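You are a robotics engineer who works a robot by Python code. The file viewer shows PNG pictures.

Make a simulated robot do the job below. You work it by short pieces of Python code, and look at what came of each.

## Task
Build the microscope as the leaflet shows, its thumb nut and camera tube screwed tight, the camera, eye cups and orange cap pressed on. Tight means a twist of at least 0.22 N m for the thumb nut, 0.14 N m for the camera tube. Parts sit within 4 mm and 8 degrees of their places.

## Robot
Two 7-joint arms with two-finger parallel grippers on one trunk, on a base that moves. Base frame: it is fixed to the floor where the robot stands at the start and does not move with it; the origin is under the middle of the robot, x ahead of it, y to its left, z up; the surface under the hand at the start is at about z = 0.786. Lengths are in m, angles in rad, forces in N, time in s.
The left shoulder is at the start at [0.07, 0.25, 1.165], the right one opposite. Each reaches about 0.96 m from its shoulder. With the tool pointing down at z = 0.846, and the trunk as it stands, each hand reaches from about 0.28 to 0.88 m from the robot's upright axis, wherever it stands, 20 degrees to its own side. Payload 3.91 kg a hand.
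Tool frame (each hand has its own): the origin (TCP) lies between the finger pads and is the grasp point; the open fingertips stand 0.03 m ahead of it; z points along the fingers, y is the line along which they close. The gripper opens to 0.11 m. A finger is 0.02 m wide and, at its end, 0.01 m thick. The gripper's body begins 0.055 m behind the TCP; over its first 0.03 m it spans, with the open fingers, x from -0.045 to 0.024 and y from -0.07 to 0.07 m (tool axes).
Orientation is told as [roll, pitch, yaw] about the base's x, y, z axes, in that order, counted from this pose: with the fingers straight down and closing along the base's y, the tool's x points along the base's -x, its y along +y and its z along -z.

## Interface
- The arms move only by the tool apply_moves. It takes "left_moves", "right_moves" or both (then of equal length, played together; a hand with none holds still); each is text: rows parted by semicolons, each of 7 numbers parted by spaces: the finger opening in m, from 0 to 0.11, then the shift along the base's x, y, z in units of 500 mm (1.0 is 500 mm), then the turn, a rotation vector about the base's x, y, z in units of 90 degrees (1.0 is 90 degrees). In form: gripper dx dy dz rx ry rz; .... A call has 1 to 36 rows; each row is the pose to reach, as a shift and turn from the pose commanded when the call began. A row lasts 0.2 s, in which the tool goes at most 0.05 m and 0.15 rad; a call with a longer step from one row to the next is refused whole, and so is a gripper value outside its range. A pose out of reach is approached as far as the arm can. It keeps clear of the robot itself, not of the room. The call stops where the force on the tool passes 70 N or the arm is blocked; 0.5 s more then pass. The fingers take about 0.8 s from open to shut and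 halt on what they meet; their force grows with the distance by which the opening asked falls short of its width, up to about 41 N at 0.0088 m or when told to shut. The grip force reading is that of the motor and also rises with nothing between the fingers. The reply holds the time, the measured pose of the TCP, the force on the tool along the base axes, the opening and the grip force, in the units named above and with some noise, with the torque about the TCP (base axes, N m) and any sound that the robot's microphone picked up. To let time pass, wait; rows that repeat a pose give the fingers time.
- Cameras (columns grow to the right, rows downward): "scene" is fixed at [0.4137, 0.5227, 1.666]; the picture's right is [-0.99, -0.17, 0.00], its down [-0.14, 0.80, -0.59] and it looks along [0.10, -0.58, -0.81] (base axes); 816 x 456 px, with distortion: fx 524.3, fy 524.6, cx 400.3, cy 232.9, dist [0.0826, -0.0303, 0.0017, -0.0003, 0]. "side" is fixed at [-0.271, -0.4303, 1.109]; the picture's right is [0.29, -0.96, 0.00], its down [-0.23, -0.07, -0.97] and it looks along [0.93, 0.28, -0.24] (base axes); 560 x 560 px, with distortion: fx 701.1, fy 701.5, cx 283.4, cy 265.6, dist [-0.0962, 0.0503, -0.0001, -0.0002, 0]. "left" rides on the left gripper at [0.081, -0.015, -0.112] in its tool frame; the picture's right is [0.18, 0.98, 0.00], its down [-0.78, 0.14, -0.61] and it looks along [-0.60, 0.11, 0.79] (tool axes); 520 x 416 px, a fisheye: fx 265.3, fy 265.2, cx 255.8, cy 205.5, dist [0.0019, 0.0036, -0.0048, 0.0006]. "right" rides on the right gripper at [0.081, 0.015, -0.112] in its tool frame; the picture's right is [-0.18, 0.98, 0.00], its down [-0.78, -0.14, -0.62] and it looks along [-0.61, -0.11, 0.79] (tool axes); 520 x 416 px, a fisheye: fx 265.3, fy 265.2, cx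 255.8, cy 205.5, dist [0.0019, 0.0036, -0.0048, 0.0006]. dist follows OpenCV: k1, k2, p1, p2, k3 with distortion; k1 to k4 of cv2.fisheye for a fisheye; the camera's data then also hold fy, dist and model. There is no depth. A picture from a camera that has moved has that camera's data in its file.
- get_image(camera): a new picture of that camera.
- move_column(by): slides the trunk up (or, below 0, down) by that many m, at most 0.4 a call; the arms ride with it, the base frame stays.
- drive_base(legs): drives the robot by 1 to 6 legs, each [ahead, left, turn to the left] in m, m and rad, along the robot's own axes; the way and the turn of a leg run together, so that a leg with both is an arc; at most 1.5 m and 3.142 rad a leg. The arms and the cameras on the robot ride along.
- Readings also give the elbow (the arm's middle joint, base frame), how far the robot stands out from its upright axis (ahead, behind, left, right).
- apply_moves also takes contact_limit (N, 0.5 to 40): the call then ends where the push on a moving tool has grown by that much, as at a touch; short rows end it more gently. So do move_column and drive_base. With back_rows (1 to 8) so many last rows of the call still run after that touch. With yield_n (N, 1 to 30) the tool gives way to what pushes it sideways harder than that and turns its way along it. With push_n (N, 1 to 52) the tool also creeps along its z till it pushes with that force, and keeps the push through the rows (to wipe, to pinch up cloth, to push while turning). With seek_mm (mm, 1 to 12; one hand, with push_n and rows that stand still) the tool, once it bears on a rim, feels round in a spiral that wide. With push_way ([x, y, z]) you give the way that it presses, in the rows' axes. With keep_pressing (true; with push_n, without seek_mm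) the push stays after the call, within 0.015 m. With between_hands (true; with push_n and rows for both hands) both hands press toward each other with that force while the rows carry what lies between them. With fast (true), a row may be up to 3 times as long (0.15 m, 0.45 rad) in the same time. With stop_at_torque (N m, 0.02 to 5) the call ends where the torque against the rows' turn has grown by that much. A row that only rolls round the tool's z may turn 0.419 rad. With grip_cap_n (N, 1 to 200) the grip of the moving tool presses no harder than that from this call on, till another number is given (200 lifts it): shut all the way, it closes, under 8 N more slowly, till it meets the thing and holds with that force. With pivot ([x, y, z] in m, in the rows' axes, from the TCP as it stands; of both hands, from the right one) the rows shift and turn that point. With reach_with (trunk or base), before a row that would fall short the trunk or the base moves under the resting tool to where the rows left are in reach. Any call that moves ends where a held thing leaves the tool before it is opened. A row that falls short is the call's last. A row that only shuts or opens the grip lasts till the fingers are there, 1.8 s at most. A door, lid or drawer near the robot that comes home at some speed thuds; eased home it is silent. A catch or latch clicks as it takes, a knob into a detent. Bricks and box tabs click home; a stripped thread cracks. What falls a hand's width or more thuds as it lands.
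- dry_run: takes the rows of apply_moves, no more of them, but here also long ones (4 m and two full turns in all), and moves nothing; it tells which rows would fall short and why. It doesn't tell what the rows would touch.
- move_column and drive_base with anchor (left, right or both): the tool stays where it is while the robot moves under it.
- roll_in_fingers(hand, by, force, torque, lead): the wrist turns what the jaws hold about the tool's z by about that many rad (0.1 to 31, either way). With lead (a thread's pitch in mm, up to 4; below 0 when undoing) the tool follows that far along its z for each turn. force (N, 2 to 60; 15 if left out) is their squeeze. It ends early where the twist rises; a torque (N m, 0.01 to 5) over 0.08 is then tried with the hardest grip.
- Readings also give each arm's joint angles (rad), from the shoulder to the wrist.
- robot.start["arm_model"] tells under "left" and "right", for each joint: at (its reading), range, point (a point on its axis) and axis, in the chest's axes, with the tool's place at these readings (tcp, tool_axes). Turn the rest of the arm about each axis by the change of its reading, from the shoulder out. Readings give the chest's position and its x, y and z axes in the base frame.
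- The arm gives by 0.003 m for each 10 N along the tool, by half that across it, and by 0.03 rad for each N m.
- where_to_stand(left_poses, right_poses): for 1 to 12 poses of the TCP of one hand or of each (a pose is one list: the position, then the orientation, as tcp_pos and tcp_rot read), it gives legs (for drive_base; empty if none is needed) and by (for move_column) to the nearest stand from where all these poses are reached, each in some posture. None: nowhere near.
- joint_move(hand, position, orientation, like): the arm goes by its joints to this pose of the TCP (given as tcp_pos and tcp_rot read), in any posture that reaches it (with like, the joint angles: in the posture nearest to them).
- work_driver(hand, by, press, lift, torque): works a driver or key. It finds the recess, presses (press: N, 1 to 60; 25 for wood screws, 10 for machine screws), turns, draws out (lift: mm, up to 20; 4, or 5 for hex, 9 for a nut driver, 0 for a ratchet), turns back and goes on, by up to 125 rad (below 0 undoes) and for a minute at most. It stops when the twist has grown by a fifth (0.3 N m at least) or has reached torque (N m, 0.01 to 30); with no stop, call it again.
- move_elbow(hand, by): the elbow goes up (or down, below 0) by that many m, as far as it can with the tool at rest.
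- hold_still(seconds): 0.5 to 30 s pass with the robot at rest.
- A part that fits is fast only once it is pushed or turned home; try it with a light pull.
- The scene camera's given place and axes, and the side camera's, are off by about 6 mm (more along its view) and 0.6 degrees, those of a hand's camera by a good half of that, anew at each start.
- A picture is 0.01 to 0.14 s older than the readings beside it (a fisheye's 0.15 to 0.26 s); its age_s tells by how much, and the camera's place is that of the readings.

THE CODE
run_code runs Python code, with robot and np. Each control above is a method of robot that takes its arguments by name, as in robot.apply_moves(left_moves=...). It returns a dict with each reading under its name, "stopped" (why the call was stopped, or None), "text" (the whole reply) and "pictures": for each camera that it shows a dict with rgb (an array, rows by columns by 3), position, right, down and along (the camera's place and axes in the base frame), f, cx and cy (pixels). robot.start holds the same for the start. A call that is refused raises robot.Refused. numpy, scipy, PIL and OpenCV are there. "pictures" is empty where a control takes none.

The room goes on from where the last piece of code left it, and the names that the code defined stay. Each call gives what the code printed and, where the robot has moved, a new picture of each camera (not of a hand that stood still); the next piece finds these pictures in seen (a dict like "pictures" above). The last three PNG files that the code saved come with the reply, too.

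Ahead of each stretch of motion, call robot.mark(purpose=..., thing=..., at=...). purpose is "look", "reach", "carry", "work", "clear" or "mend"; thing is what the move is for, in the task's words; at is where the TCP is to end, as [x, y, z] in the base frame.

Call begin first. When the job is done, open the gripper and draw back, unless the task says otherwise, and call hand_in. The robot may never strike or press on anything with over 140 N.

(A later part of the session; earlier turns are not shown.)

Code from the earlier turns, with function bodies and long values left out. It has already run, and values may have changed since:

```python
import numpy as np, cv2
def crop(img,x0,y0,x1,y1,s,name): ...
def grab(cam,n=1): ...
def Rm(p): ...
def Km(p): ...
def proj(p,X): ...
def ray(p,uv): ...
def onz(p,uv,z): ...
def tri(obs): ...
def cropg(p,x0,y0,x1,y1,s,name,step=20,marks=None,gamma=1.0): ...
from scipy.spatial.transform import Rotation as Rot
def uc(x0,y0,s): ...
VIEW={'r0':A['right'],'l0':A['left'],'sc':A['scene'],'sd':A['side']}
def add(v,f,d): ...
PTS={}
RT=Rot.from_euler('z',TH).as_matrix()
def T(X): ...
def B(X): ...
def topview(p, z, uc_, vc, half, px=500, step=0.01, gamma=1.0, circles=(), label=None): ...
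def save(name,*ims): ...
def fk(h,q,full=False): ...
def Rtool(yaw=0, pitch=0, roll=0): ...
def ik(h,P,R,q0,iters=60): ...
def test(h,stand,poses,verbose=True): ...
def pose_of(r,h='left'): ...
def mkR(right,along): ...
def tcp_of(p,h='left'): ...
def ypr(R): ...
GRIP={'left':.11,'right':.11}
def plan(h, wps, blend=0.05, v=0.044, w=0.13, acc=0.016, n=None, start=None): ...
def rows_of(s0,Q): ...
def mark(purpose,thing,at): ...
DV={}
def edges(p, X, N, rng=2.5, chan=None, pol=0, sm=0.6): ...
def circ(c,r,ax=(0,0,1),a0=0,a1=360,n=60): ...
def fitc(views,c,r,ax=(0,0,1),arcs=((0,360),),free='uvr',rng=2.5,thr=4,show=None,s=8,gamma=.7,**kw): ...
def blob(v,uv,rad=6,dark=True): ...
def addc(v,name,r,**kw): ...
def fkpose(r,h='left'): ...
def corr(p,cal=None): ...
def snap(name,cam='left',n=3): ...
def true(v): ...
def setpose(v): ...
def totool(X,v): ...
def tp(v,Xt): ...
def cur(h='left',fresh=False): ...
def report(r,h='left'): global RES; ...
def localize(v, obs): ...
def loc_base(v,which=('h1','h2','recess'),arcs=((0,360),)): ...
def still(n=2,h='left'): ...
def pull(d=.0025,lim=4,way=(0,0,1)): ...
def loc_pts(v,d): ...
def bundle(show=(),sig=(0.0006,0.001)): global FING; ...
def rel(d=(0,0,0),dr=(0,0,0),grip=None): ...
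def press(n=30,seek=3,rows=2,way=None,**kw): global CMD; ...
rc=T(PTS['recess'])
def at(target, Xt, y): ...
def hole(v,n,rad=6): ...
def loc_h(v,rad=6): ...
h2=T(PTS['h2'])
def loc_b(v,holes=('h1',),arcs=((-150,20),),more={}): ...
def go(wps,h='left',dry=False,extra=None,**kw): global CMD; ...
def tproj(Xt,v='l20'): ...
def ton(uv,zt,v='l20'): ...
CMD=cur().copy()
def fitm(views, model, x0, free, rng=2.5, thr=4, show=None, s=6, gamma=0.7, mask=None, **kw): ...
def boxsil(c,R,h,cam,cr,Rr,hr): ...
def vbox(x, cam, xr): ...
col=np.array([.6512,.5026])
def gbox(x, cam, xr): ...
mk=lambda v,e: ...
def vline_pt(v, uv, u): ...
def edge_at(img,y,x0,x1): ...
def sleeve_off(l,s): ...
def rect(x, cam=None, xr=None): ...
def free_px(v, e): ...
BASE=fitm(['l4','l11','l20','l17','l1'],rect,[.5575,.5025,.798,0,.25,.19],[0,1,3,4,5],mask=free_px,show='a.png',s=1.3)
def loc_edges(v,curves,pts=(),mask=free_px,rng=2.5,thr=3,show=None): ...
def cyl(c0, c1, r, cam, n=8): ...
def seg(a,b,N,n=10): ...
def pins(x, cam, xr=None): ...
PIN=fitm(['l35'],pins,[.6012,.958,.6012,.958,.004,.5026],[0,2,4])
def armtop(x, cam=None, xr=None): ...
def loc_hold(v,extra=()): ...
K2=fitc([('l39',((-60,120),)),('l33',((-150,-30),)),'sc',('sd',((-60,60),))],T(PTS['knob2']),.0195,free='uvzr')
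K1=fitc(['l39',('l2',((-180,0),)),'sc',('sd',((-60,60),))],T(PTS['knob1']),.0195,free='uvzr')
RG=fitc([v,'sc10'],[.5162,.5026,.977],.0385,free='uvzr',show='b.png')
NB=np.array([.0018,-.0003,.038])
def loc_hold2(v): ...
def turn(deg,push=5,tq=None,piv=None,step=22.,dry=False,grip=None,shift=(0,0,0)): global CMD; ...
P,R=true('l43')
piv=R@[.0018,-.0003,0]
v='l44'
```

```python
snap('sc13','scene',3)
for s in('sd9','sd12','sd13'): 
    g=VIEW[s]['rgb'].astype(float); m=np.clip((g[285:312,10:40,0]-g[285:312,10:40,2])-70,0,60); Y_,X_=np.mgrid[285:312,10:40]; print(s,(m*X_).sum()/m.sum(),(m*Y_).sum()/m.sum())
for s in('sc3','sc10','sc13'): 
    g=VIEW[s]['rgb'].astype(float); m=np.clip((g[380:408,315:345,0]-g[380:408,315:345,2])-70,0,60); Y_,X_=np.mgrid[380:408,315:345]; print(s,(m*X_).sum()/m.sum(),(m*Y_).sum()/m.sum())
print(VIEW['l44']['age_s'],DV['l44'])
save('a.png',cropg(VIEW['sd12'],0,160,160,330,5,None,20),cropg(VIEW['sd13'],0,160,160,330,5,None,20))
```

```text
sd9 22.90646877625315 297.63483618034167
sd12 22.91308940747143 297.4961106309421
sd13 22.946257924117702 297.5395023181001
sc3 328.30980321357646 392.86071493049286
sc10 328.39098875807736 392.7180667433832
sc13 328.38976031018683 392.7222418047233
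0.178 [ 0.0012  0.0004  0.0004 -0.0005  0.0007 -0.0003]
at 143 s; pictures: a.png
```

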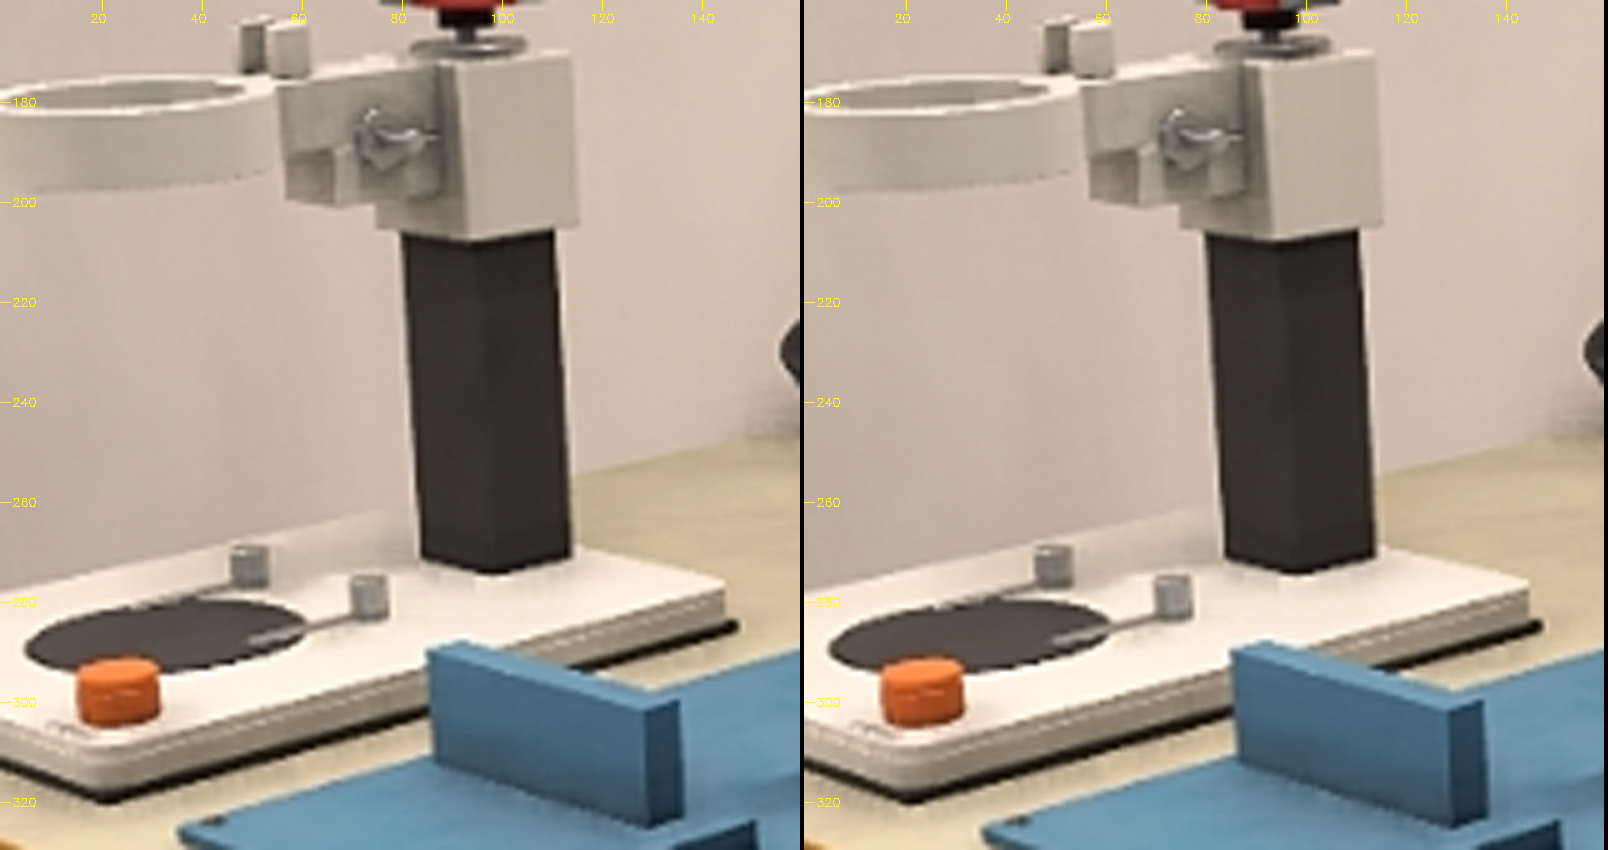

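```python
CMD=np.array([.6493,.5014,1.0245,-177.8,-.2,0])
go([rel(grip=.046)],n=1)
turn(+300,push=0,shift=(.0018,.0009,.0003))
snap('l45'); x=fitc(['l45'],[*col,1.0094],.0045); print(totool(x,'l45')*1000,CMD)
```

```text
t 144.3 stop: None | pos [ 650.2  503.6 1025.1] ypr [-177.77    0.01   -0.27] F [-0.4 -0.7  0.3] M [ 0.   -0.03  0.02] open 0.0457 0.0 
   q [1.175, 1.07, -1.175, 1.445, 1.375, -1.59, -2.779] elbow [0.29 0.6  1.21] chest z 1.2872
   lag [ 0.9  2.2  0.6  0.   0.2 -0.3]
t 147.7 stop: None | pos [ 650.3  503.6 1023.8] ypr [122.38   0.04   0.25] F [-0.8 -0.6 -0.6] M [-0.02  0.02  0.  ] open 0.0457 0.1 
   q [0.983, 1.011, -0.874, 1.442, 1.251, -1.705, 2.426] elbow [0.29 0.59 1.17] chest z 1.287
circle [ 652.36  504.05 1009.4     4.6 ] n 72 med res 0.19
[ 0.6823 -2.0324 14.3734] [  0.6511   0.5023   1.0248 122.2     -0.2      0.    ]
at 148 s; pictures: scene, left, side
```

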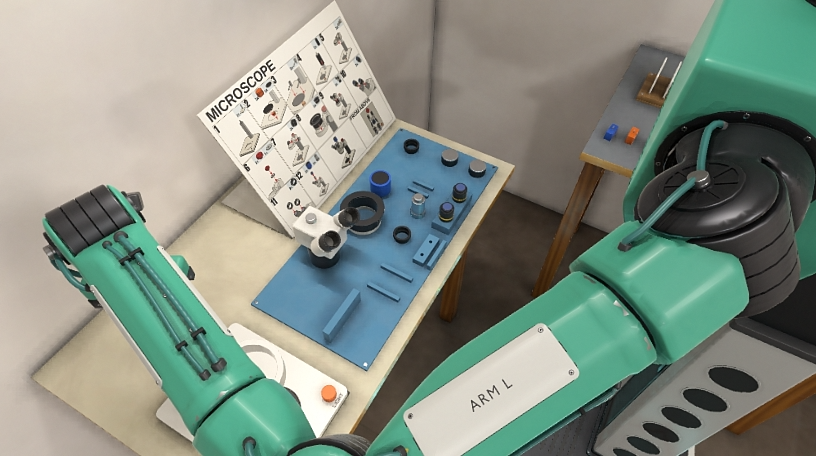

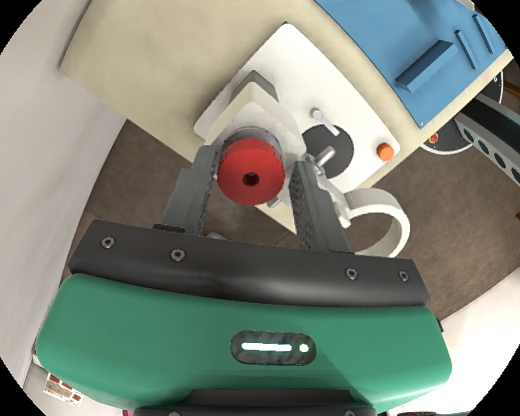

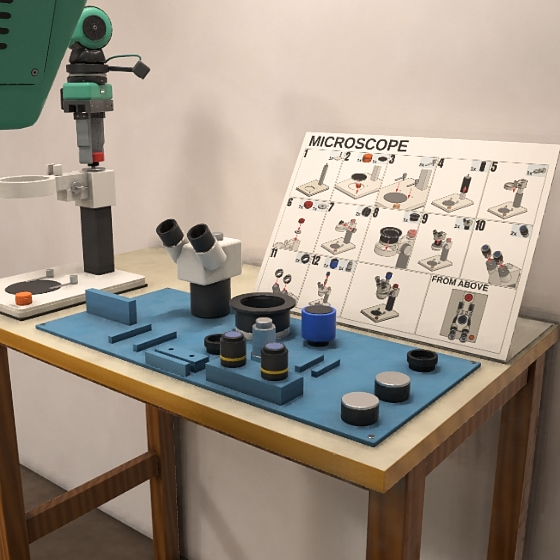

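```python
go([rel((.001,.0001,0))],n=1)
r=report(robot.roll_in_fingers(hand='left',by=27,force=20,torque=0.33,lead=1.25)); CMD=cur().copy(); GRIP['left']=r['left_opening']
snap('l46'); snap('sd14','side',3)
cropg(VIEW['sd14'],60,120,130,200,10,'b.png',10)
```

```text
t 148.4 stop: None | pos [ 650.   503.  1022.9] ypr [122.12  -0.01   0.2 ] F [ 0.3 -0.6 -0.4] M [ 0.02  0.05 -0.01] open 0.0457 0.0 
   q [0.984, 1.007, -0.876, 1.438, 1.248, -1.703, 2.421] elbow [0.29 0.59 1.17] chest z 1.287
   lag [-2.1  0.6 -1.9 -0.1  0.2  0.2]
t 208.9 stop: None | pos [ 650.9  502.4 1019.8] ypr [-168.53   -0.37    0.48] F [-0.4  0.4  0.1] M [0.03 0.   0.01] open 0.0552 0.0 
   q [0.915, 0.983, -0.77, 1.442, 1.197, -1.73, -2.669] elbow [0.29 0.59 1.16] chest z 1.2875
   > fingers rolled: 20.769
   > strokes: 7
at 209 s; pictures: scene, left, side, b.png
```

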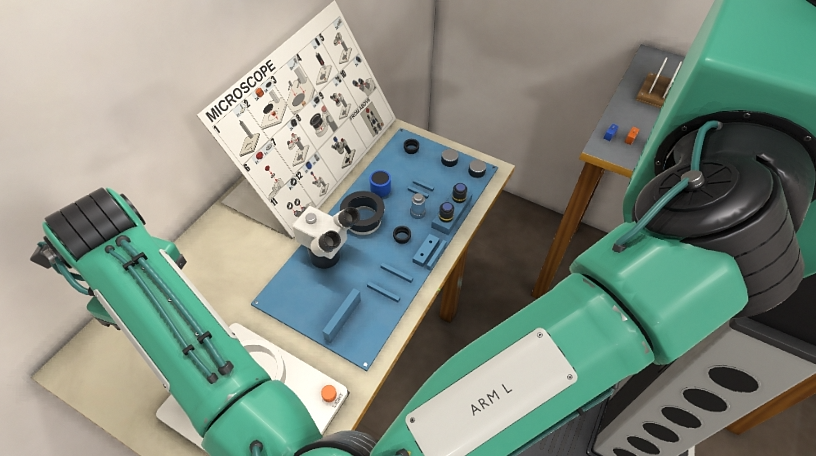

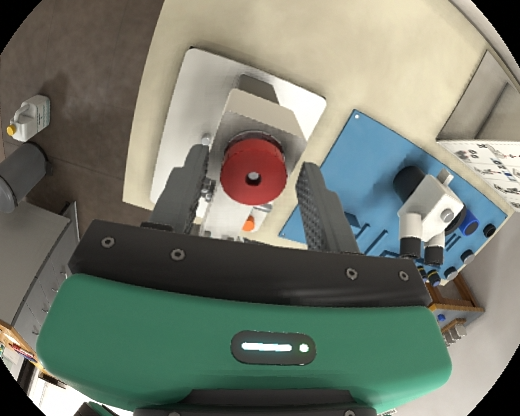

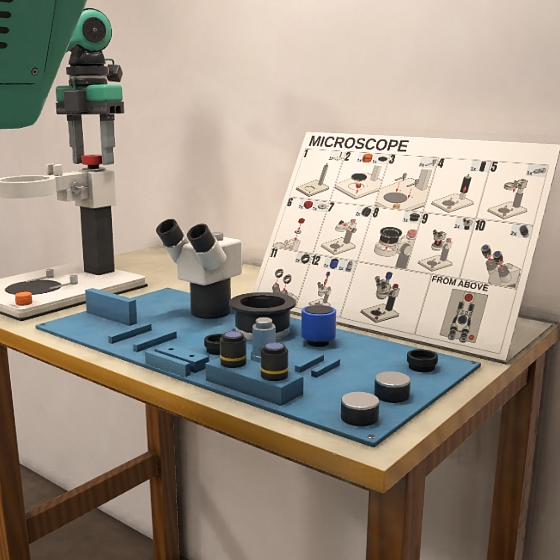

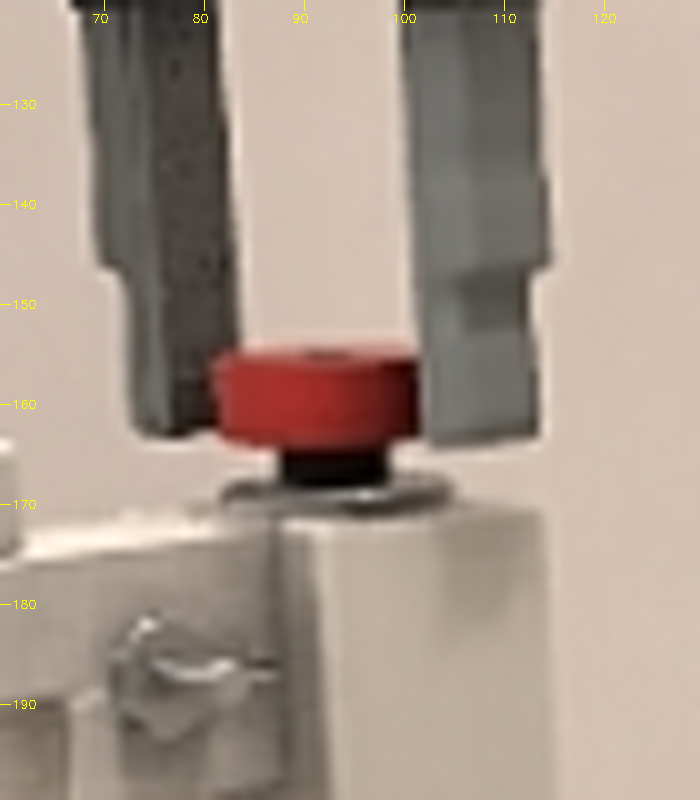

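```python
print(r['text'][-300:])
r=report(robot.roll_in_fingers(hand='left',by=12,force=20,torque=0.33,lead=1.25)); CMD=cur().copy(); GRIP['left']=r['left_opening']
snap('l47'); snap('sd15','side',3)
cropg(VIEW['sd15'],60,120,130,200,10,'b.png',10)
```

```text
]
trunk travel left (down, up): [-0.722, 0.218]
robot x, y, heading: [0.033, -0.0072, -0.346]
stands out: [0.728, 0.29, 0.655, 0.722]
chest position: [0.0345, -0.0073, 1.2875]
chest axes: [[0.9403, -0.3404, -0.0029], [0.3405, 0.9403, 0.0001], [0.0027, -0.0011, 1.0]]
fingers rolled: 20.769
strokes: 7
t 232.2 stop: the twist at the wrist rose to the torque asked for | pos [ 650.8  502.4 1020.2] ypr [-86.76   0.53   0.27] F [ 0.4 -0.9  0.7] M [ 0.02 -0.   -0.03] open 0.0552 0.0 
   q [0.831, 0.922, -0.606, 1.44, 1.101, -1.808, -1.278] elbow [0.29 0.57 1.13] chest z 1.2875
   > fingers rolled: 2.321
   > strokes: 3
   > stopped: the twist at the wrist rose to the torque asked for
at 232 s; pictures: scene, left, side, b.png
```

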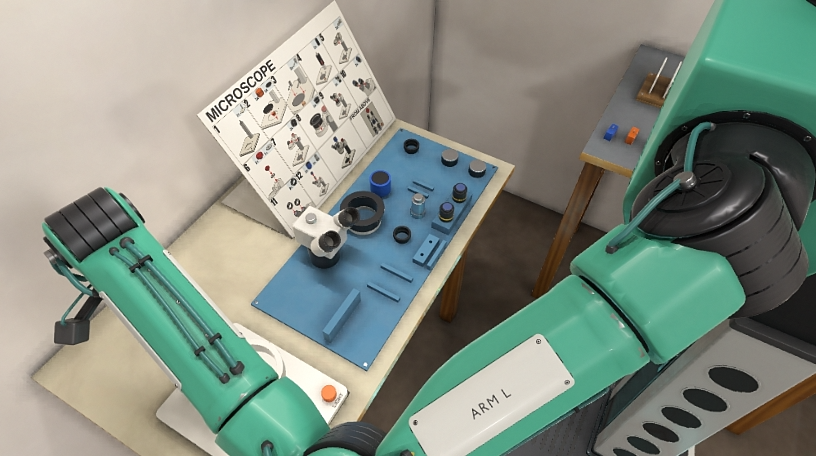

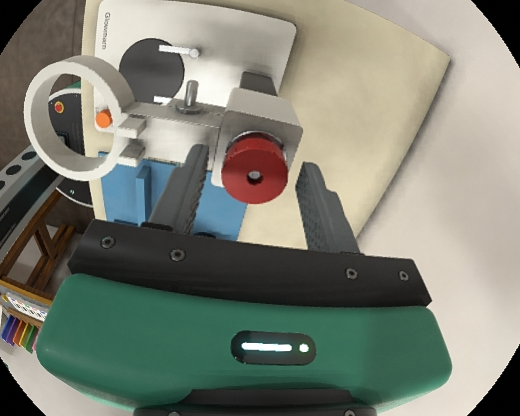

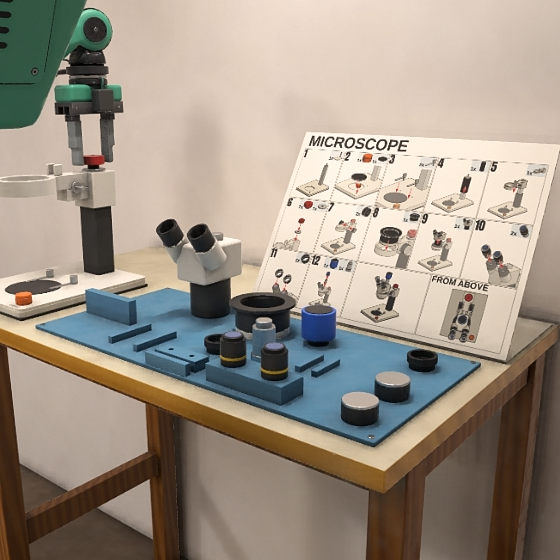

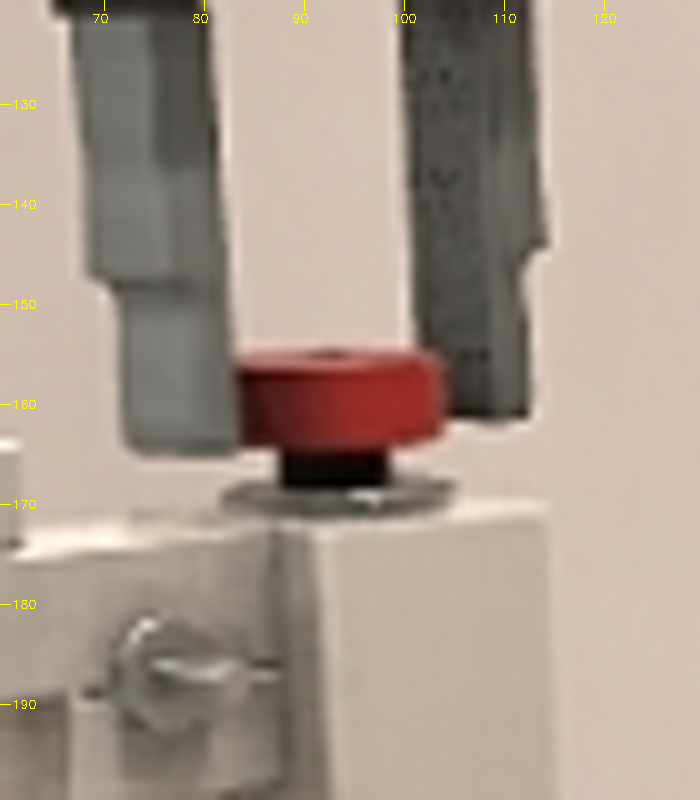

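```python
v='l47'
loc_edges(v,rect(BASE)+[circ(rc,.0456,a0=20,a1=170,n=30)],[(h2+[0,0,.0133],blob(v,proj(corr(VIEW[v]),B(h2+[0,0,.0133]))[0],4,False))],mask=lambda v_,e:(e[:,1]<85)|((e[:,0]>290)&(e[:,1]<140)),show='a.png')
RG=fitc([v,('l46',((0,1),)),'sc13'],RG[:3],RG[3],free='uvzr') if False else RG
print(fitc([v],RG[:3],RG[3],free='uvz'))
pl_=lambda x,cam,xr=None:pins(x,cam)[2:]; pr_=lambda x,cam,xr=None:pins(x,cam)[:2]
print(fitm(['l47'],pl_,PIN,[2],show='b.png'),fitm(['l35','l36','l38','l41','l43'],pr_,PIN,[0,1,4]))
# clearance model
def boxpts(lo,hi,st=.006):
    g=[np.linspace(a,b,max(2,int((b-a)/st)+1)) for a,b in zip(lo,hi)]; X=np.array(np.meshgrid(*g)).reshape(3,-1).T
    return X[((np.abs(X-lo)<1e-9)|(np.abs(X-hi)<1e-9)).any(1)]
def handpts(o):
    o=o/2+.001; H={}
    H['finger']=np.vstack([boxpts([-.01,o,.003],[.01,o+.0102,.03],.003)*[1,s,1] for s in(1,-1)]+[boxpts([-.011,o,-.055],[.011,o+.016,.003])*[1,s,1] for s in(1,-1)])
    H['body']=np.vstack([boxpts([-.024,-.07,-.08],[.024,.07,-.055]),boxpts([-.028,-.075,-.115],[.028,.075,-.08],.01),boxpts([-.045,-.024,-.11],[-.024,.024,-.055])])
    return H
BALLS={'cam':([.089,-.016,-.122],.028),'bracket':([.055,-.01,-.14],.018),'wrist':([0,0,-.135],.044),'j6':([0,0,-.19],.062)}
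def sbox(X,lo,hi): q=np.abs(X-(np.array(lo)+hi)/2)-(np.array(hi)-lo)/2; return np.linalg.norm(np.maximum(q,0),axis=1)+np.minimum(q.max(1),0)
def scyl(X,a,b,r):
    a=np.array(a,float); d=np.array(b)-a; L=np.linalg.norm(d); d=d/L; t=(X-a)@d; q=np.c_[np.linalg.norm(X-a-np.outer(t,d),axis=1)-r,np.abs(t-L/2)-L/2]; return np.linalg.norm(np.maximum(q,0),axis=1)+np.minimum(q.max(1),0)
Bx=lambda lo,hi:(lambda X:sbox(X,lo,hi)); Cy=lambda a,b,r:(lambda X:scyl(X,a,b,r)); Cz=lambda u,v,z0,z1,r:Cy([u,v,z0],[u,v,z1],r)
ax30=np.array([-.5,0,.866])
OBST=dict(table=Bx([.39,-.24,.7],[.95,.66,.7856]),base=Bx([.431,.407,.78],[.682,.598,.812]),sleeve=Bx([.632,.48,.79],[.670,.525,.92]),block=Bx([.6265,.474,.918],[.676,.531,.978]),arm=Bx([.56,.4845,.934],[.63,.5205,.997]),
 ring=Cz(.516,.5026,.954,.978,.048),nut=Cz(.651,.5026,.98,1.005,.02),head=Bx([.583,.176,.78],[.675,.234,.905]),tR=Cy([.573,.1745,.922],np.array([.573,.1745,.922])-.06*ax30,.02),tL=Cy([.573,.2355,.922],np.array([.573,.2355,.922])-.06*ax30,.02),
 collar=Cz(.614,.094,.78,.833,.046),cam=Cz(.620,.003,.78,.832,.023),tube=Cz(.520,.014,.78,.841,.016),ep1=Cz(.4577,-.052,.78,.842,.017),ep2=Cz(.4572,.0077,.78,.842,.017),rack=Bx([.437,-.078,.78],[.478,.034,.807]),
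 cup1=Cz(.625,-.146,.78,.804,.019),cup2=Cz(.517,.086,.78,.804,.019),k1=Cz(K1[0],K1[1],.78,.807,.019),k2=Cz(K2[0],K2[1],.78,.807,.019),rest=Bx([.508,.258,.78],[.524,.348,.824]),
 leaflet=lambda X:np.maximum.reduce([-((X[:,0]-.712)*.872-(X[:,2]-.7806)*.49),X[:,1]-.2,-.225-X[:,1],X[:,2]-1.045]))
def clear(P,R,o=.04,skip=(),elbow=None,top=3):
    out=[]; H=handpts(o)
    for n,f in OBST.items():
        if n in skip: continue
        for k,X in H.items(): out.append((f(P+X@R.T).min(),k,n))
        for k,(c,r_) in BALLS.items(): out.append((f((P+R@c)[None])[0]-r_,k,n))
        if elbow is not None:
            w=P+R@[0,0,-.19]; out.append((f(w+np.linspace(0,1,12)[:,None]*(elbow-w)).min()-.047,'forearm',n)); out.append((f(elbow[None])[0]-.066,'elbow',n))
    out.sort(); return [(round(d*1000),k,n) for d,k,n in out[:top]]
def chest(): return T(RES['chest position']),RT.T@np.array(RES['chest axes']).T
def ikw(P,R,q0):
    c,C=chest(); q,e,m,pts=ik('left',C.T@(P-c),C.T@R,q0,40); return q,e,m,c+C@pts[3]
Rx=lambda a:Rot.from_euler('x',a,degrees=True).as_matrix()
for side,sg in(('R',1),('L',-1)):
  for th in(35,45):
    for ph in(45,60,75):
        R=Rx(90*sg)@Rtool(180-sg*(90-ph),-th); c=np.array([.601,.5026-sg*.032,.958]); P=c-R@[0,0,.0245]
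        q,e,m,el=ikw(P,R,[1.1,1.1,-1.2,1.5,1.3,-1.2,-1.5*sg])
        print(side,th,ph,'err %.0f marg %.2f'%(e*1e3,m.min()),np.round(q,1),np.round(el,2),clear(P,R,.043,elbow=el))
```

```text
loc l47 [ 651.4  502.5 1019.9] [-86.77   0.55   0.27] n 62 med 0.1
circle [517.13 502.63 977.66  38.37] n 70 med res 0.10
[0.5171 0.5026 0.9777 0.0384]
model [600.96 958.   602.15 958.     3.83 502.6 ] n 16 med res 0.15
model [600.99 957.57 600.78 958.     3.84 502.6 ] n 80 med res 0.10
[0.601  0.958  0.6021 0.958  0.0038 0.5026] [0.601  0.9576 0.6008 0.958  0.0038 0.5026]
R 35 45 err 0 marg 0.12 [ 1.6  0.8 -2.4  1.9  0.5 -1.7 -2.9] [0.38 0.54 1.3 ] [(1, 'finger', 'block'), (4, 'finger', 'arm'), (15, 'finger', 'ring')]
R 35 60 err 0 marg 0.17 [ 1.5  0.9 -2.3  1.9  0.3 -1.8 -2.7] [0.37 0.55 1.25] [(4, 'finger', 'arm'), (4, 'finger', 'block'), (21, 'finger', 'nut')]
R 35 75 err 0 marg 0.08 [ 1.3  0.9 -2.1  1.9  0.  -1.9 -2.6] [0.35 0.56 1.21] [(4, 'finger', 'arm'), (9, 'finger', 'block'), (23, 'body', 'ring')]
R 45 45 err 0 marg 0.04 [ 1.7  0.9 -2.3  2.   0.4 -1.6 -3. ] [0.35 0.57 1.29] [(0, 'finger', 'block'), (3, 'finger', 'arm'), (11, 'finger', 'ring')]
R 45 60 err 0 marg 0.20 [ 1.5  1.  -2.2  2.   0.2 -1.7 -2.8] [0.33 0.58 1.25] [(3, 'finger', 'arm'), (6, 'finger', 'block'), (9, 'body', 'ring')]
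R 45 75 err 0 marg 0.24 [ 1.3  1.  -2.1  2.  -0.1 -1.8 -2.7] [0.31 0.58 1.21] [(3, 'finger', 'arm'), (8, 'body', 'ring'), (11, 'finger', 'block')]
L 35 45 err 0 marg 0.53 [ 0.2  1.  -0.2  1.2  2.2 -1.3 -2.5] [0.16 0.6  1.09] [(1, 'finger', 'block'), (4, 'finger', 'arm'), (15, 'finger', 'ring')]
L 35 60 err 0 marg 0.91 [ 0.9  1.3 -1.4  1.2 -0.   1.1 -0. ] [0.19 0.64 1.21] [(4, 'finger', 'arm'), (5, 'finger', 'block'), (21, 'finger', 'nut')]
L 35 75 err 14 marg 0.00 [ 0.2  1.1 -0.4  1.2  2.8 -1.2  3. ] [0.15 0.62 1.12] [(4, 'finger', 'arm'), (9, 'finger', 'block'), (23, 'body', 'ring')]
L 45 45 err 0 marg 0.58 [ 0.1  1.2 -0.3  1.4  2.3 -1.1 -2.4] [0.14 0.62 1.14] [(0, 'finger', 'block'), (3, 'finger', 'arm'), (11, 'finger', 'ring')]
L 45 60 err 0 marg 1.15 [ 0.8  1.4 -1.4  1.4  0.   0.8 -0.1] [0.16 0.65 1.23] [(3, 'finger', 'arm'), (6, 'finger', 'block'), (9, 'body', 'ring')]
L 45 75 err 8 marg 0.00 [ 0.   1.2 -0.3  1.3  2.8 -0.9  3. ] [0.11 0.62 1.13] [(3, 'finger', 'arm'), (8, 'body', 'ring'), (11, 'finger', 'block')]
at 232 s; pictures: a.png, b.png
```

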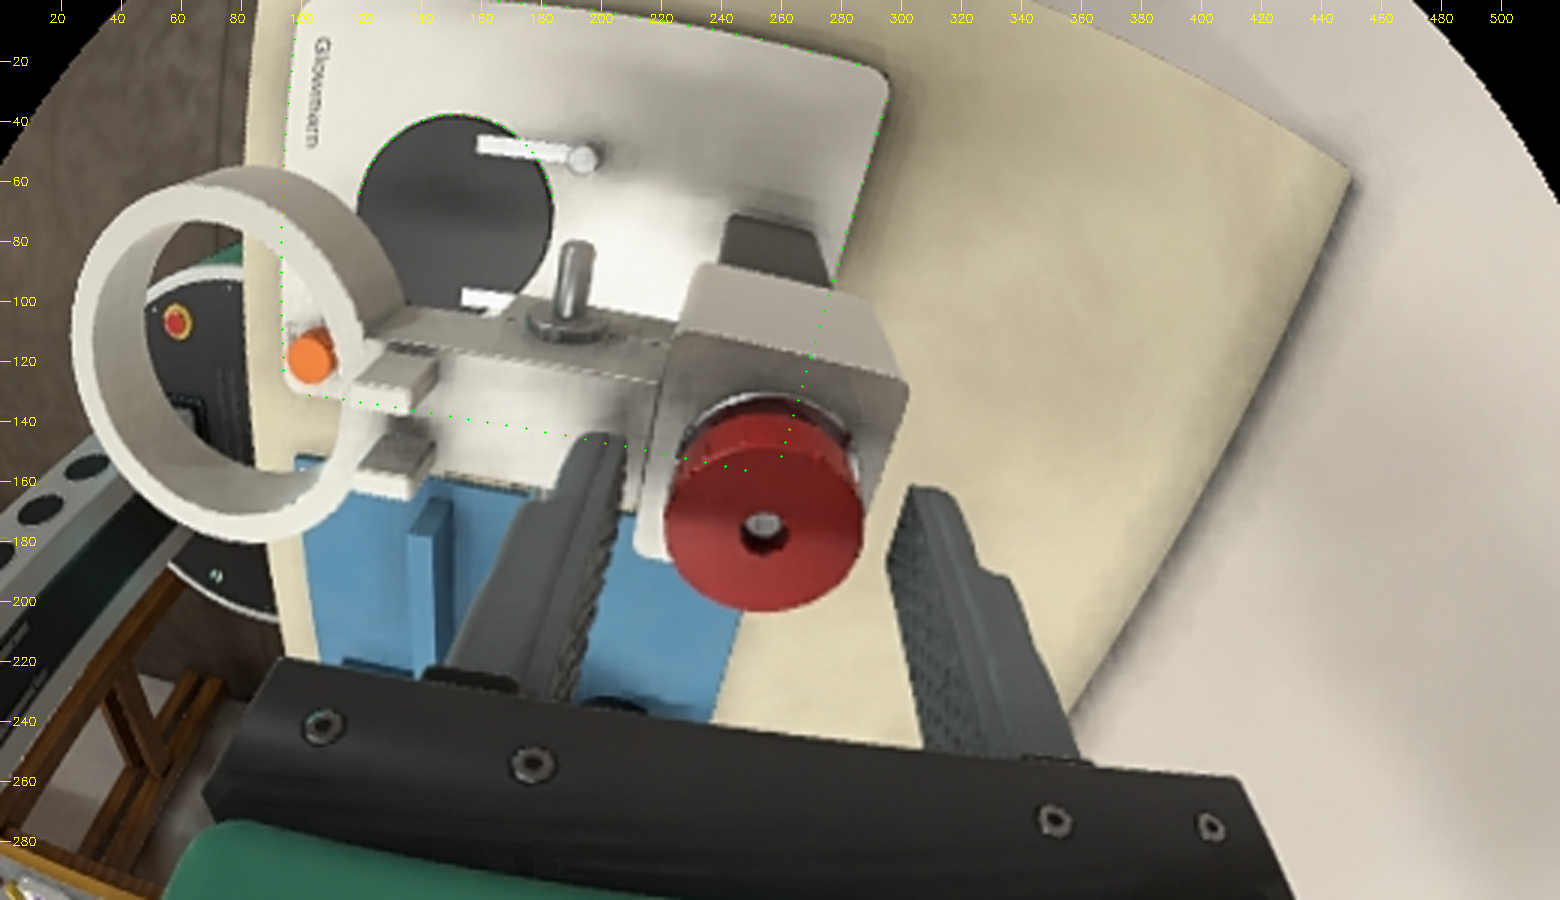

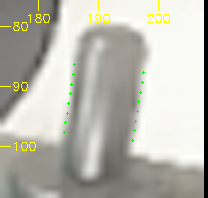

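```python
for side,sg in(('R',1),('L',-1)):
  for th in(35,42,48):
    for ph in(55,65,75):
        R=Rx(90*sg)@Rtool(-sg*(90-ph),th); c=np.array([.602,.5026-sg*.032,.958]); P=c-R@[0,0,.0245]
        q,e,m,el=ikw(P,R,[1.1,1.1,-1.2,1.5,1.3-sg*.8,-1.2,.5])
        print(side,th,ph,'err %.0f marg %.2f'%(e*1e3,m.min()),np.round(q,1),np.round(el,2),clear(P,R,.043,elbow=el,top=4))
for K,sk in((K1,('k1',)),(K2,('k1','k2'))):
  for th in(35,42):
    for yw in(-25,0,15):
        R=Rtool(yw,th); P=np.array([K[0],K[1],.7856+.014])-R@[0,0,.0245]
        q,e,m,el=ikw(P,R,[.95,.1,-1.45,1.5,.9,-1.5,1.3]); print(sk,th,yw,'err %.0f marg %.2f'%(e*1e3,m.min()),np.round(q,1),np.round(el,2),clear(P,R,.048,skip=sk,elbow=el))
```

```text
R 35 55 err 0 marg 0.13 [ 1.1  1.  -1.7  1.9  0.1 -1.9  0.1] [0.31 0.58 1.18] [(3, 'finger', 'block'), (4, 'finger', 'arm'), (19, 'finger', 'nut'), (21, 'finger', 'ring')]
R 35 65 err 0 marg 0.13 [ 0.9  1.  -1.4  1.9 -0.2 -1.9  0. ] [0.28 0.58 1.13] [(4, 'finger', 'arm'), (5, 'finger', 'block'), (22, 'finger', 'nut'), (25, 'finger', 'ring')]
R 35 75 err 0 marg 0.18 [ 0.6  0.9 -1.1  1.9 -0.4 -1.8  0. ] [0.24 0.56 1.08] [(4, 'finger', 'arm'), (9, 'finger', 'block'), (24, 'finger', 'nut'), (28, 'finger', 'ring')]
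R 42 55 err 0 marg 0.26 [ 1.1  1.  -1.7  2.   0.1 -1.8  0. ] [0.29 0.59 1.18] [(3, 'finger', 'block'), (3, 'finger', 'arm'), (18, 'finger', 'ring'), (19, 'finger', 'nut')]
R 42 65 err 0 marg 0.26 [ 0.9  1.  -1.5  2.  -0.2 -1.7  0.1] [0.26 0.59 1.14] [(3, 'finger', 'arm'), (6, 'finger', 'block'), (22, 'finger', 'ring'), (22, 'finger', 'nut')]
R 42 75 err 0 marg 0.28 [ 0.6  1.  -1.3  1.9 -0.4 -1.7  0.1] [0.24 0.58 1.11] [(3, 'finger', 'arm'), (10, 'finger', 'block'), (25, 'finger', 'ring'), (26, 'finger', 'nut')]
R 48 55 err 0 marg 0.37 [ 1.   1.1 -1.6  2.   0.  -1.6 -0. ] [0.27 0.6  1.18] [(3, 'finger', 'arm'), (3, 'finger', 'block'), (14, 'finger', 'ring'), (18, 'finger', 'nut')]
R 48 65 err 0 marg 0.37 [ 0.9  1.1 -1.5  2.  -0.2 -1.6  0.1] [0.25 0.6  1.16] [(3, 'finger', 'arm'), (7, 'finger', 'block'), (18, 'finger', 'ring'), (19, 'body', 'ring')]
R 48 75 err 0 marg 0.38 [ 0.7  1.1 -1.4  2.  -0.4 -1.6  0.2] [0.23 0.6  1.13] [(3, 'finger', 'arm'), (11, 'finger', 'block'), (20, 'body', 'ring'), (21, 'finger', 'ring')]
L 35 55 err 0 marg 0.59 [ 0.2  1.  -0.1  1.2  2.3 -1.3  0.5] [0.15 0.59 1.08] [(3, 'finger', 'block'), (4, 'finger', 'arm'), (19, 'finger', 'nut'), (21, 'finger', 'ring')]
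L 35 65 err 0 marg 0.60 [ 0.1  0.9  0.   1.2  2.3 -1.3  0.3] [0.15 0.58 1.06] [(4, 'finger', 'arm'), (5, 'finger', 'block'), (22, 'finger', 'nut'), (25, 'finger', 'ring')]
L 35 75 err 0 marg 0.60 [ 0.1  0.9  0.1  1.2  2.3 -1.3  0.2] [0.15 0.56 1.03] [(4, 'finger', 'arm'), (9, 'finger', 'block'), (24, 'finger', 'nut'), (28, 'finger', 'ring')]
L 42 55 err 0 marg 0.59 [ 0.1  1.1 -0.1  1.3  2.3 -1.1  0.5] [0.13 0.61 1.09] [(3, 'finger', 'block'), (3, 'finger', 'arm'), (18, 'finger', 'ring'), (19, 'finger', 'nut')]
L 42 65 err 0 marg 0.60 [ 0.   1.   0.   1.3  2.3 -1.1  0.4] [0.12 0.59 1.06] [(3, 'finger', 'arm'), (7, 'finger', 'block'), (22, 'finger', 'ring'), (22, 'finger', 'nut')]
L 42 75 err 0 marg 0.60 [ 0.   0.9  0.1  1.3  2.3 -1.2  0.2] [0.12 0.56 1.03] [(3, 'finger', 'arm'), (10, 'finger', 'block'), (25, 'finger', 'ring'), (26, 'finger', 'nut')]
L 48 55 err 0 marg 0.59 [-0.   1.1 -0.1  1.4  2.3 -1.   0.6] [0.11 0.62 1.11] [(3, 'finger', 'arm'), (3, 'finger', 'block'), (14, 'finger', 'ring'), (18, 'finger', 'nut')]
L 48 65 err 0 marg 0.60 [-0.1  1.   0.1  1.4  2.3 -1.   0.4] [0.1  0.59 1.07] [(3, 'finger', 'arm'), (7, 'finger', 'block'), (18, 'finger', 'ring'), (19, 'body', 'ring')]
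L 48 75 err 0 marg 0.60 [-0.1  0.9  0.2  1.4  2.3 -1.   0.2] [0.1  0.57 1.04] [(3, 'finger', 'arm'), (11, 'finger', 'block'), (20, 'body', 'ring'), (21, 'finger', 'ring')]
('k1',) 35 -25 err 0 marg 0.46 [ 0.8  0.1 -1.7  1.7  0.2 -1.4  1.3] [0.38 0.26 1.  ] [(4, 'finger', 'table'), (14, 'body', 'ep1'), (31, 'finger', 'k2')]
('k1',) 35 0 err 0 marg 0.32 [ 0.8 -0.1 -1.8  1.6  0.2 -1.6  1.8] [0.39 0.21 1.02] [(4, 'finger', 'table'), (39, 'finger', 'rack'), (42, 'body', 'ep1')]
('k1',) 35 15 err 0 marg 0.22 [ 0.9 -0.2 -1.8  1.5  0.4 -1.7  2.1] [0.41 0.17 1.05] [(4, 'finger', 'table'), (37, 'finger', 'k2'), (43, 'finger', 'rack')]
('k1',) 42 -25 err 0 marg 0.48 [ 0.8  0.1 -1.7  1.7  0.  -1.3  1.4] [0.37 0.27 1.  ] [(3, 'finger', 'table'), (12, 'body', 'ep1'), (31, 'finger', 'rack')]
('k1',) 42 0 err 0 marg 0.33 [ 0.7 -0.1 -1.7  1.6 -0.  -1.6  1.7] [0.35 0.21 0.98] [(3, 'finger', 'table'), (39, 'finger', 'rack'), (43, 'body', 'ep1')]
('k1',) 42 15 err 0 marg 0.23 [ 0.8 -0.2 -1.8  1.5  0.1 -1.8  1.9] [0.37 0.17 1.  ] [(3, 'finger', 'table'), (37, 'finger', 'k2'), (43, 'finger', 'rack')]
('k1', 'k2') 35 -25 err 0 marg 0.46 [ 0.9  0.1 -1.6  1.6  0.3 -1.2  1.3] [0.4  0.26 1.03] [(4, 'finger', 'table'), (29, 'body', 'ep1'), (47, 'finger', 'ep1')]
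('k1', 'k2') 35 0 err 0 marg 0.33 [ 0.9 -0.1 -1.7  1.4  0.3 -1.5  1.6] [0.4  0.21 1.03] [(4, 'finger', 'table'), (21, 'body', 'ep1'), (45, 'body', 'rack')]
('k1', 'k2') 35 15 err 0 marg 0.24 [ 0.9 -0.2 -1.8  1.3  0.4 -1.6  1.9] [0.41 0.17 1.05] [(4, 'finger', 'table'), (38, 'body', 'ep1'), (50, 'finger', 'rack')]
('k1', 'k2') 42 -25 err 0 marg 0.48 [ 0.8  0.1 -1.7  1.6  0.1 -1.2  1.3] [0.39 0.27 1.02] [(3, 'finger', 'table'), (17, 'body', 'ep1'), (37, 'cam', 'table')]
('k1', 'k2') 42 0 err 0 marg 0.33 [ 0.8 -0.1 -1.7  1.5  0.1 -1.5  1.7] [0.38 0.21 1.01] [(3, 'finger', 'table'), (18, 'body', 'ep1'), (37, 'body', 'rack')]
('k1', 'k2') 42 15 err 0 marg 0.23 [ 0.8 -0.2 -1.7  1.3  0.2 -1.6  1.9] [0.39 0.17 1.03] [(3, 'finger', 'table'), (36, 'cam', 'table'), (37, 'body', 'ep1')]
at 232 s; pictures: none, as the robot has not moved
```

```python
def check(wps,held=None,skip=(),**pk):
    s0,Q=plan('left',wps,start=CMD,**pk); q=np.array(RES['left_joint angles']); worst=[]; mm=9
    for i,x in enumerate(Q):
        R=Rtool(*x[3:6]); q,e,m,el=ikw(x[:3],R,q); mm=min(mm,m.min())
        o_=RES['left_opening'] if x[6]==0 else x[6]
        c=clear(x[:3],R,o_,skip=skip,elbow=el,top=2); worst+=[a+(i,) for a in c]
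        if held is not None:
            worst+=[(round(f(x[:3]+held@R.T).min()*1000),'held',n,i) for n,f in OBST.items() if n not in skip]
        if e>.003: print('row',i,'ik err',e)
    best={}
    for w in sorted(worst): best.setdefault(w[1:3],w)
    print(len(Q),'rows, joint margin %.2f'%mm,list(best.values())[:7],'end q',np.round(q,1))
GRIP['left']=.055; CMD=np.array([.6511,.5024,1.0200,-86.8,.3,.15])
Yk=(-8,42,0); tgk=at([K1[0],K1[1],.7856+.0145],[0,0,.0245],Yk)
wps=[[.651,.502,1.08,-80,0,0,.055],[.53,.22,1.03,-40,20,0,.052],np.r_[tgk+[0,.01,.11,0,0,0],.05],np.r_[tgk+[0,0,.06,0,0,0],.05],np.r_[tgk+[0,0,.028,0,0,0],.05]]
pk=dict(blend=[.025,.1,.05,.01],acc=.012)
check(wps,**pk)
mark('reach','focus knob',tgk)
go(wps,extra=[.05],**pk)
snap('l48')
cropg(VIEW['l48'],130,60,400,240,5,'a.png',20)
```

```text
22 rows, joint margin 0.26 [(5, 'finger', 'arm', 0), (8, 'finger', 'nut', 0), (13, 'finger', 'k1', 21), (32, 'finger', 'table', 21), (50, 'finger', 'ep1', 19), (64, 'finger', 'tR', 11), (70, 'finger', 'tL', 9)] end q [ 0.8 -0.  -1.7  1.7  0.  -1.6  1.6]
t 237.8 stop: None | pos [ 445.7 -156.8  847. ] ypr [-7.92 41.9   0.18] F [0.2 0.3 0.4] M [0.04 0.   0.04] open 0.0502 0.1 
   q [0.466, -0.033, -1.421, 1.691, -0.248, -1.581, 1.276] elbow [0.28 0.23 0.93] chest z 1.2871
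   lag [-1.7 -1.5  0.7  0.1 -0.1  0.2]
at 238 s; pictures: scene, left, side, a.png
```

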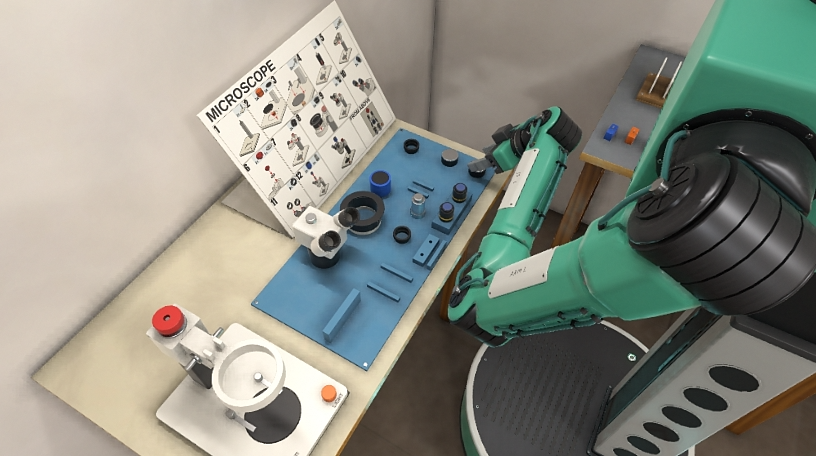

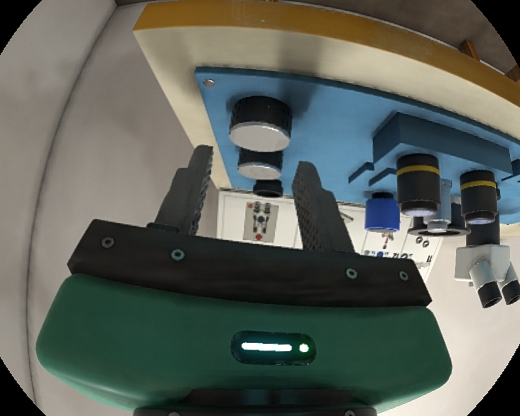

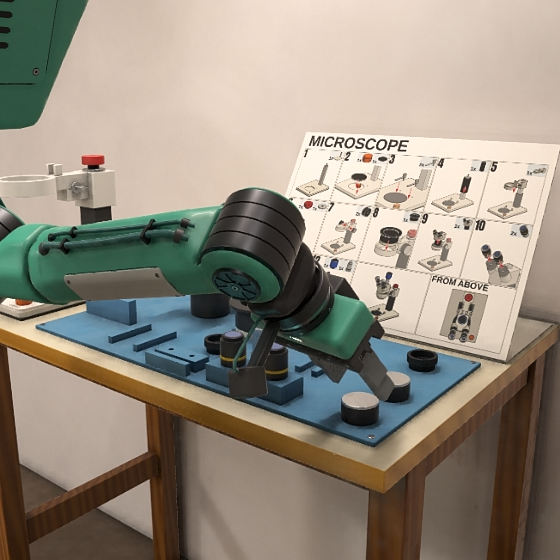

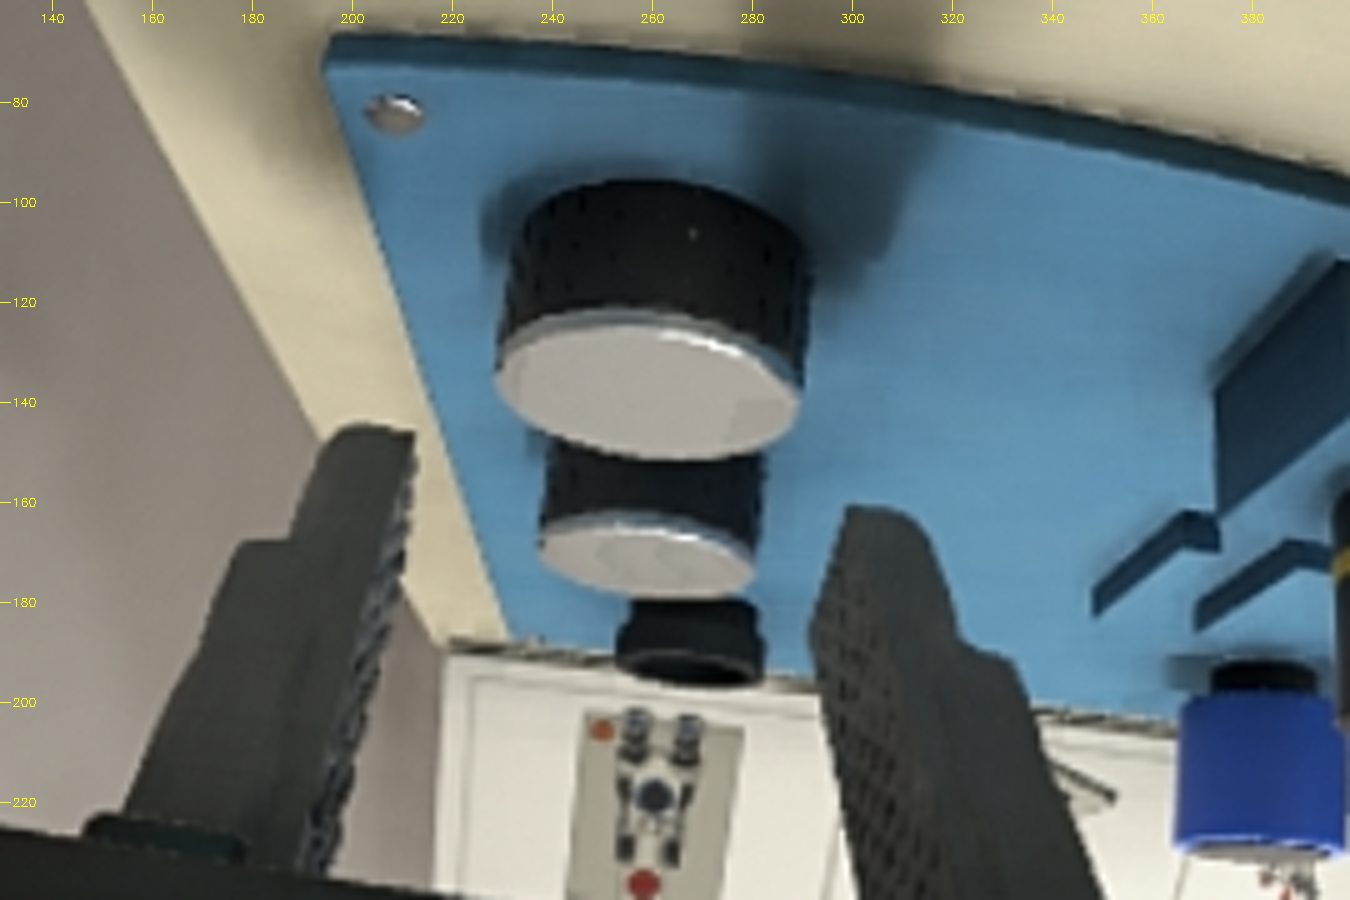

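```python
snap('sc15','scene',4)
def knobc(K,top=(-80,80),bot=(110,250)): return [circ([K[0],K[1],.8065],.0186,a0=top[0],a1=top[1],n=25),circ([K[0],K[1],.7857],.0186,a0=bot[0],a1=bot[1],n=25)]
loc_edges('l48',knobc(K1,(-90,60),(120,230))+knobc(K2,(-70,70))[:1],[(T(PTS['sA']),uc(130,60,5)(395,116))],mask=lambda v,e:np.ones(len(e),bool))
print(CMD)
go([np.r_[tgk+[.0005,.0005,0,0,0,0],.047]],acc=.008,extra=[.047,0.0])
snap('l49')
loc_edges('l49',knobc(K1,(-70,50),(130,220)),[(T(PTS['sA']),blob('l49',proj(corr(VIEW['l49']),PTS['sA'])[0],7,False))][:0],mask=lambda v,e:np.ones(len(e),bool),show='b.png')
cropg(VIEW['l49'],130,60,400,240,5,'a.png',20,marks=[proj(corr(VIEW['l49']),PTS['sA'])])
```

```text
loc l48 [ 445.9 -155.9  846. ] [-7.97 41.93  0.19] n 75 med 0.12
[ 0.4474 -0.1553  0.8463 -8.     42.      0.    ]
t 239.6 stop: None | pos [ 447.6 -154.2  819.5] ypr [-7.85 42.16  0.26] F [ 0.3  0.3 -0.6] M [-0.02 -0.01  0.01] open 0.0362 41.4 
   q [0.445, -0.021, -1.429, 1.637, -0.272, -1.52, 1.299] elbow [0.27 0.23 0.93] chest z 1.2871
   lag [-0.3  0.6  1.2  0.1  0.2  0.3]
loc l49 [ 447.8 -155.3  818.8] [-7.78 42.19  0.24] n 50 med 0.11
at 240 s; pictures: scene, left, side, b.png, a.png
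```

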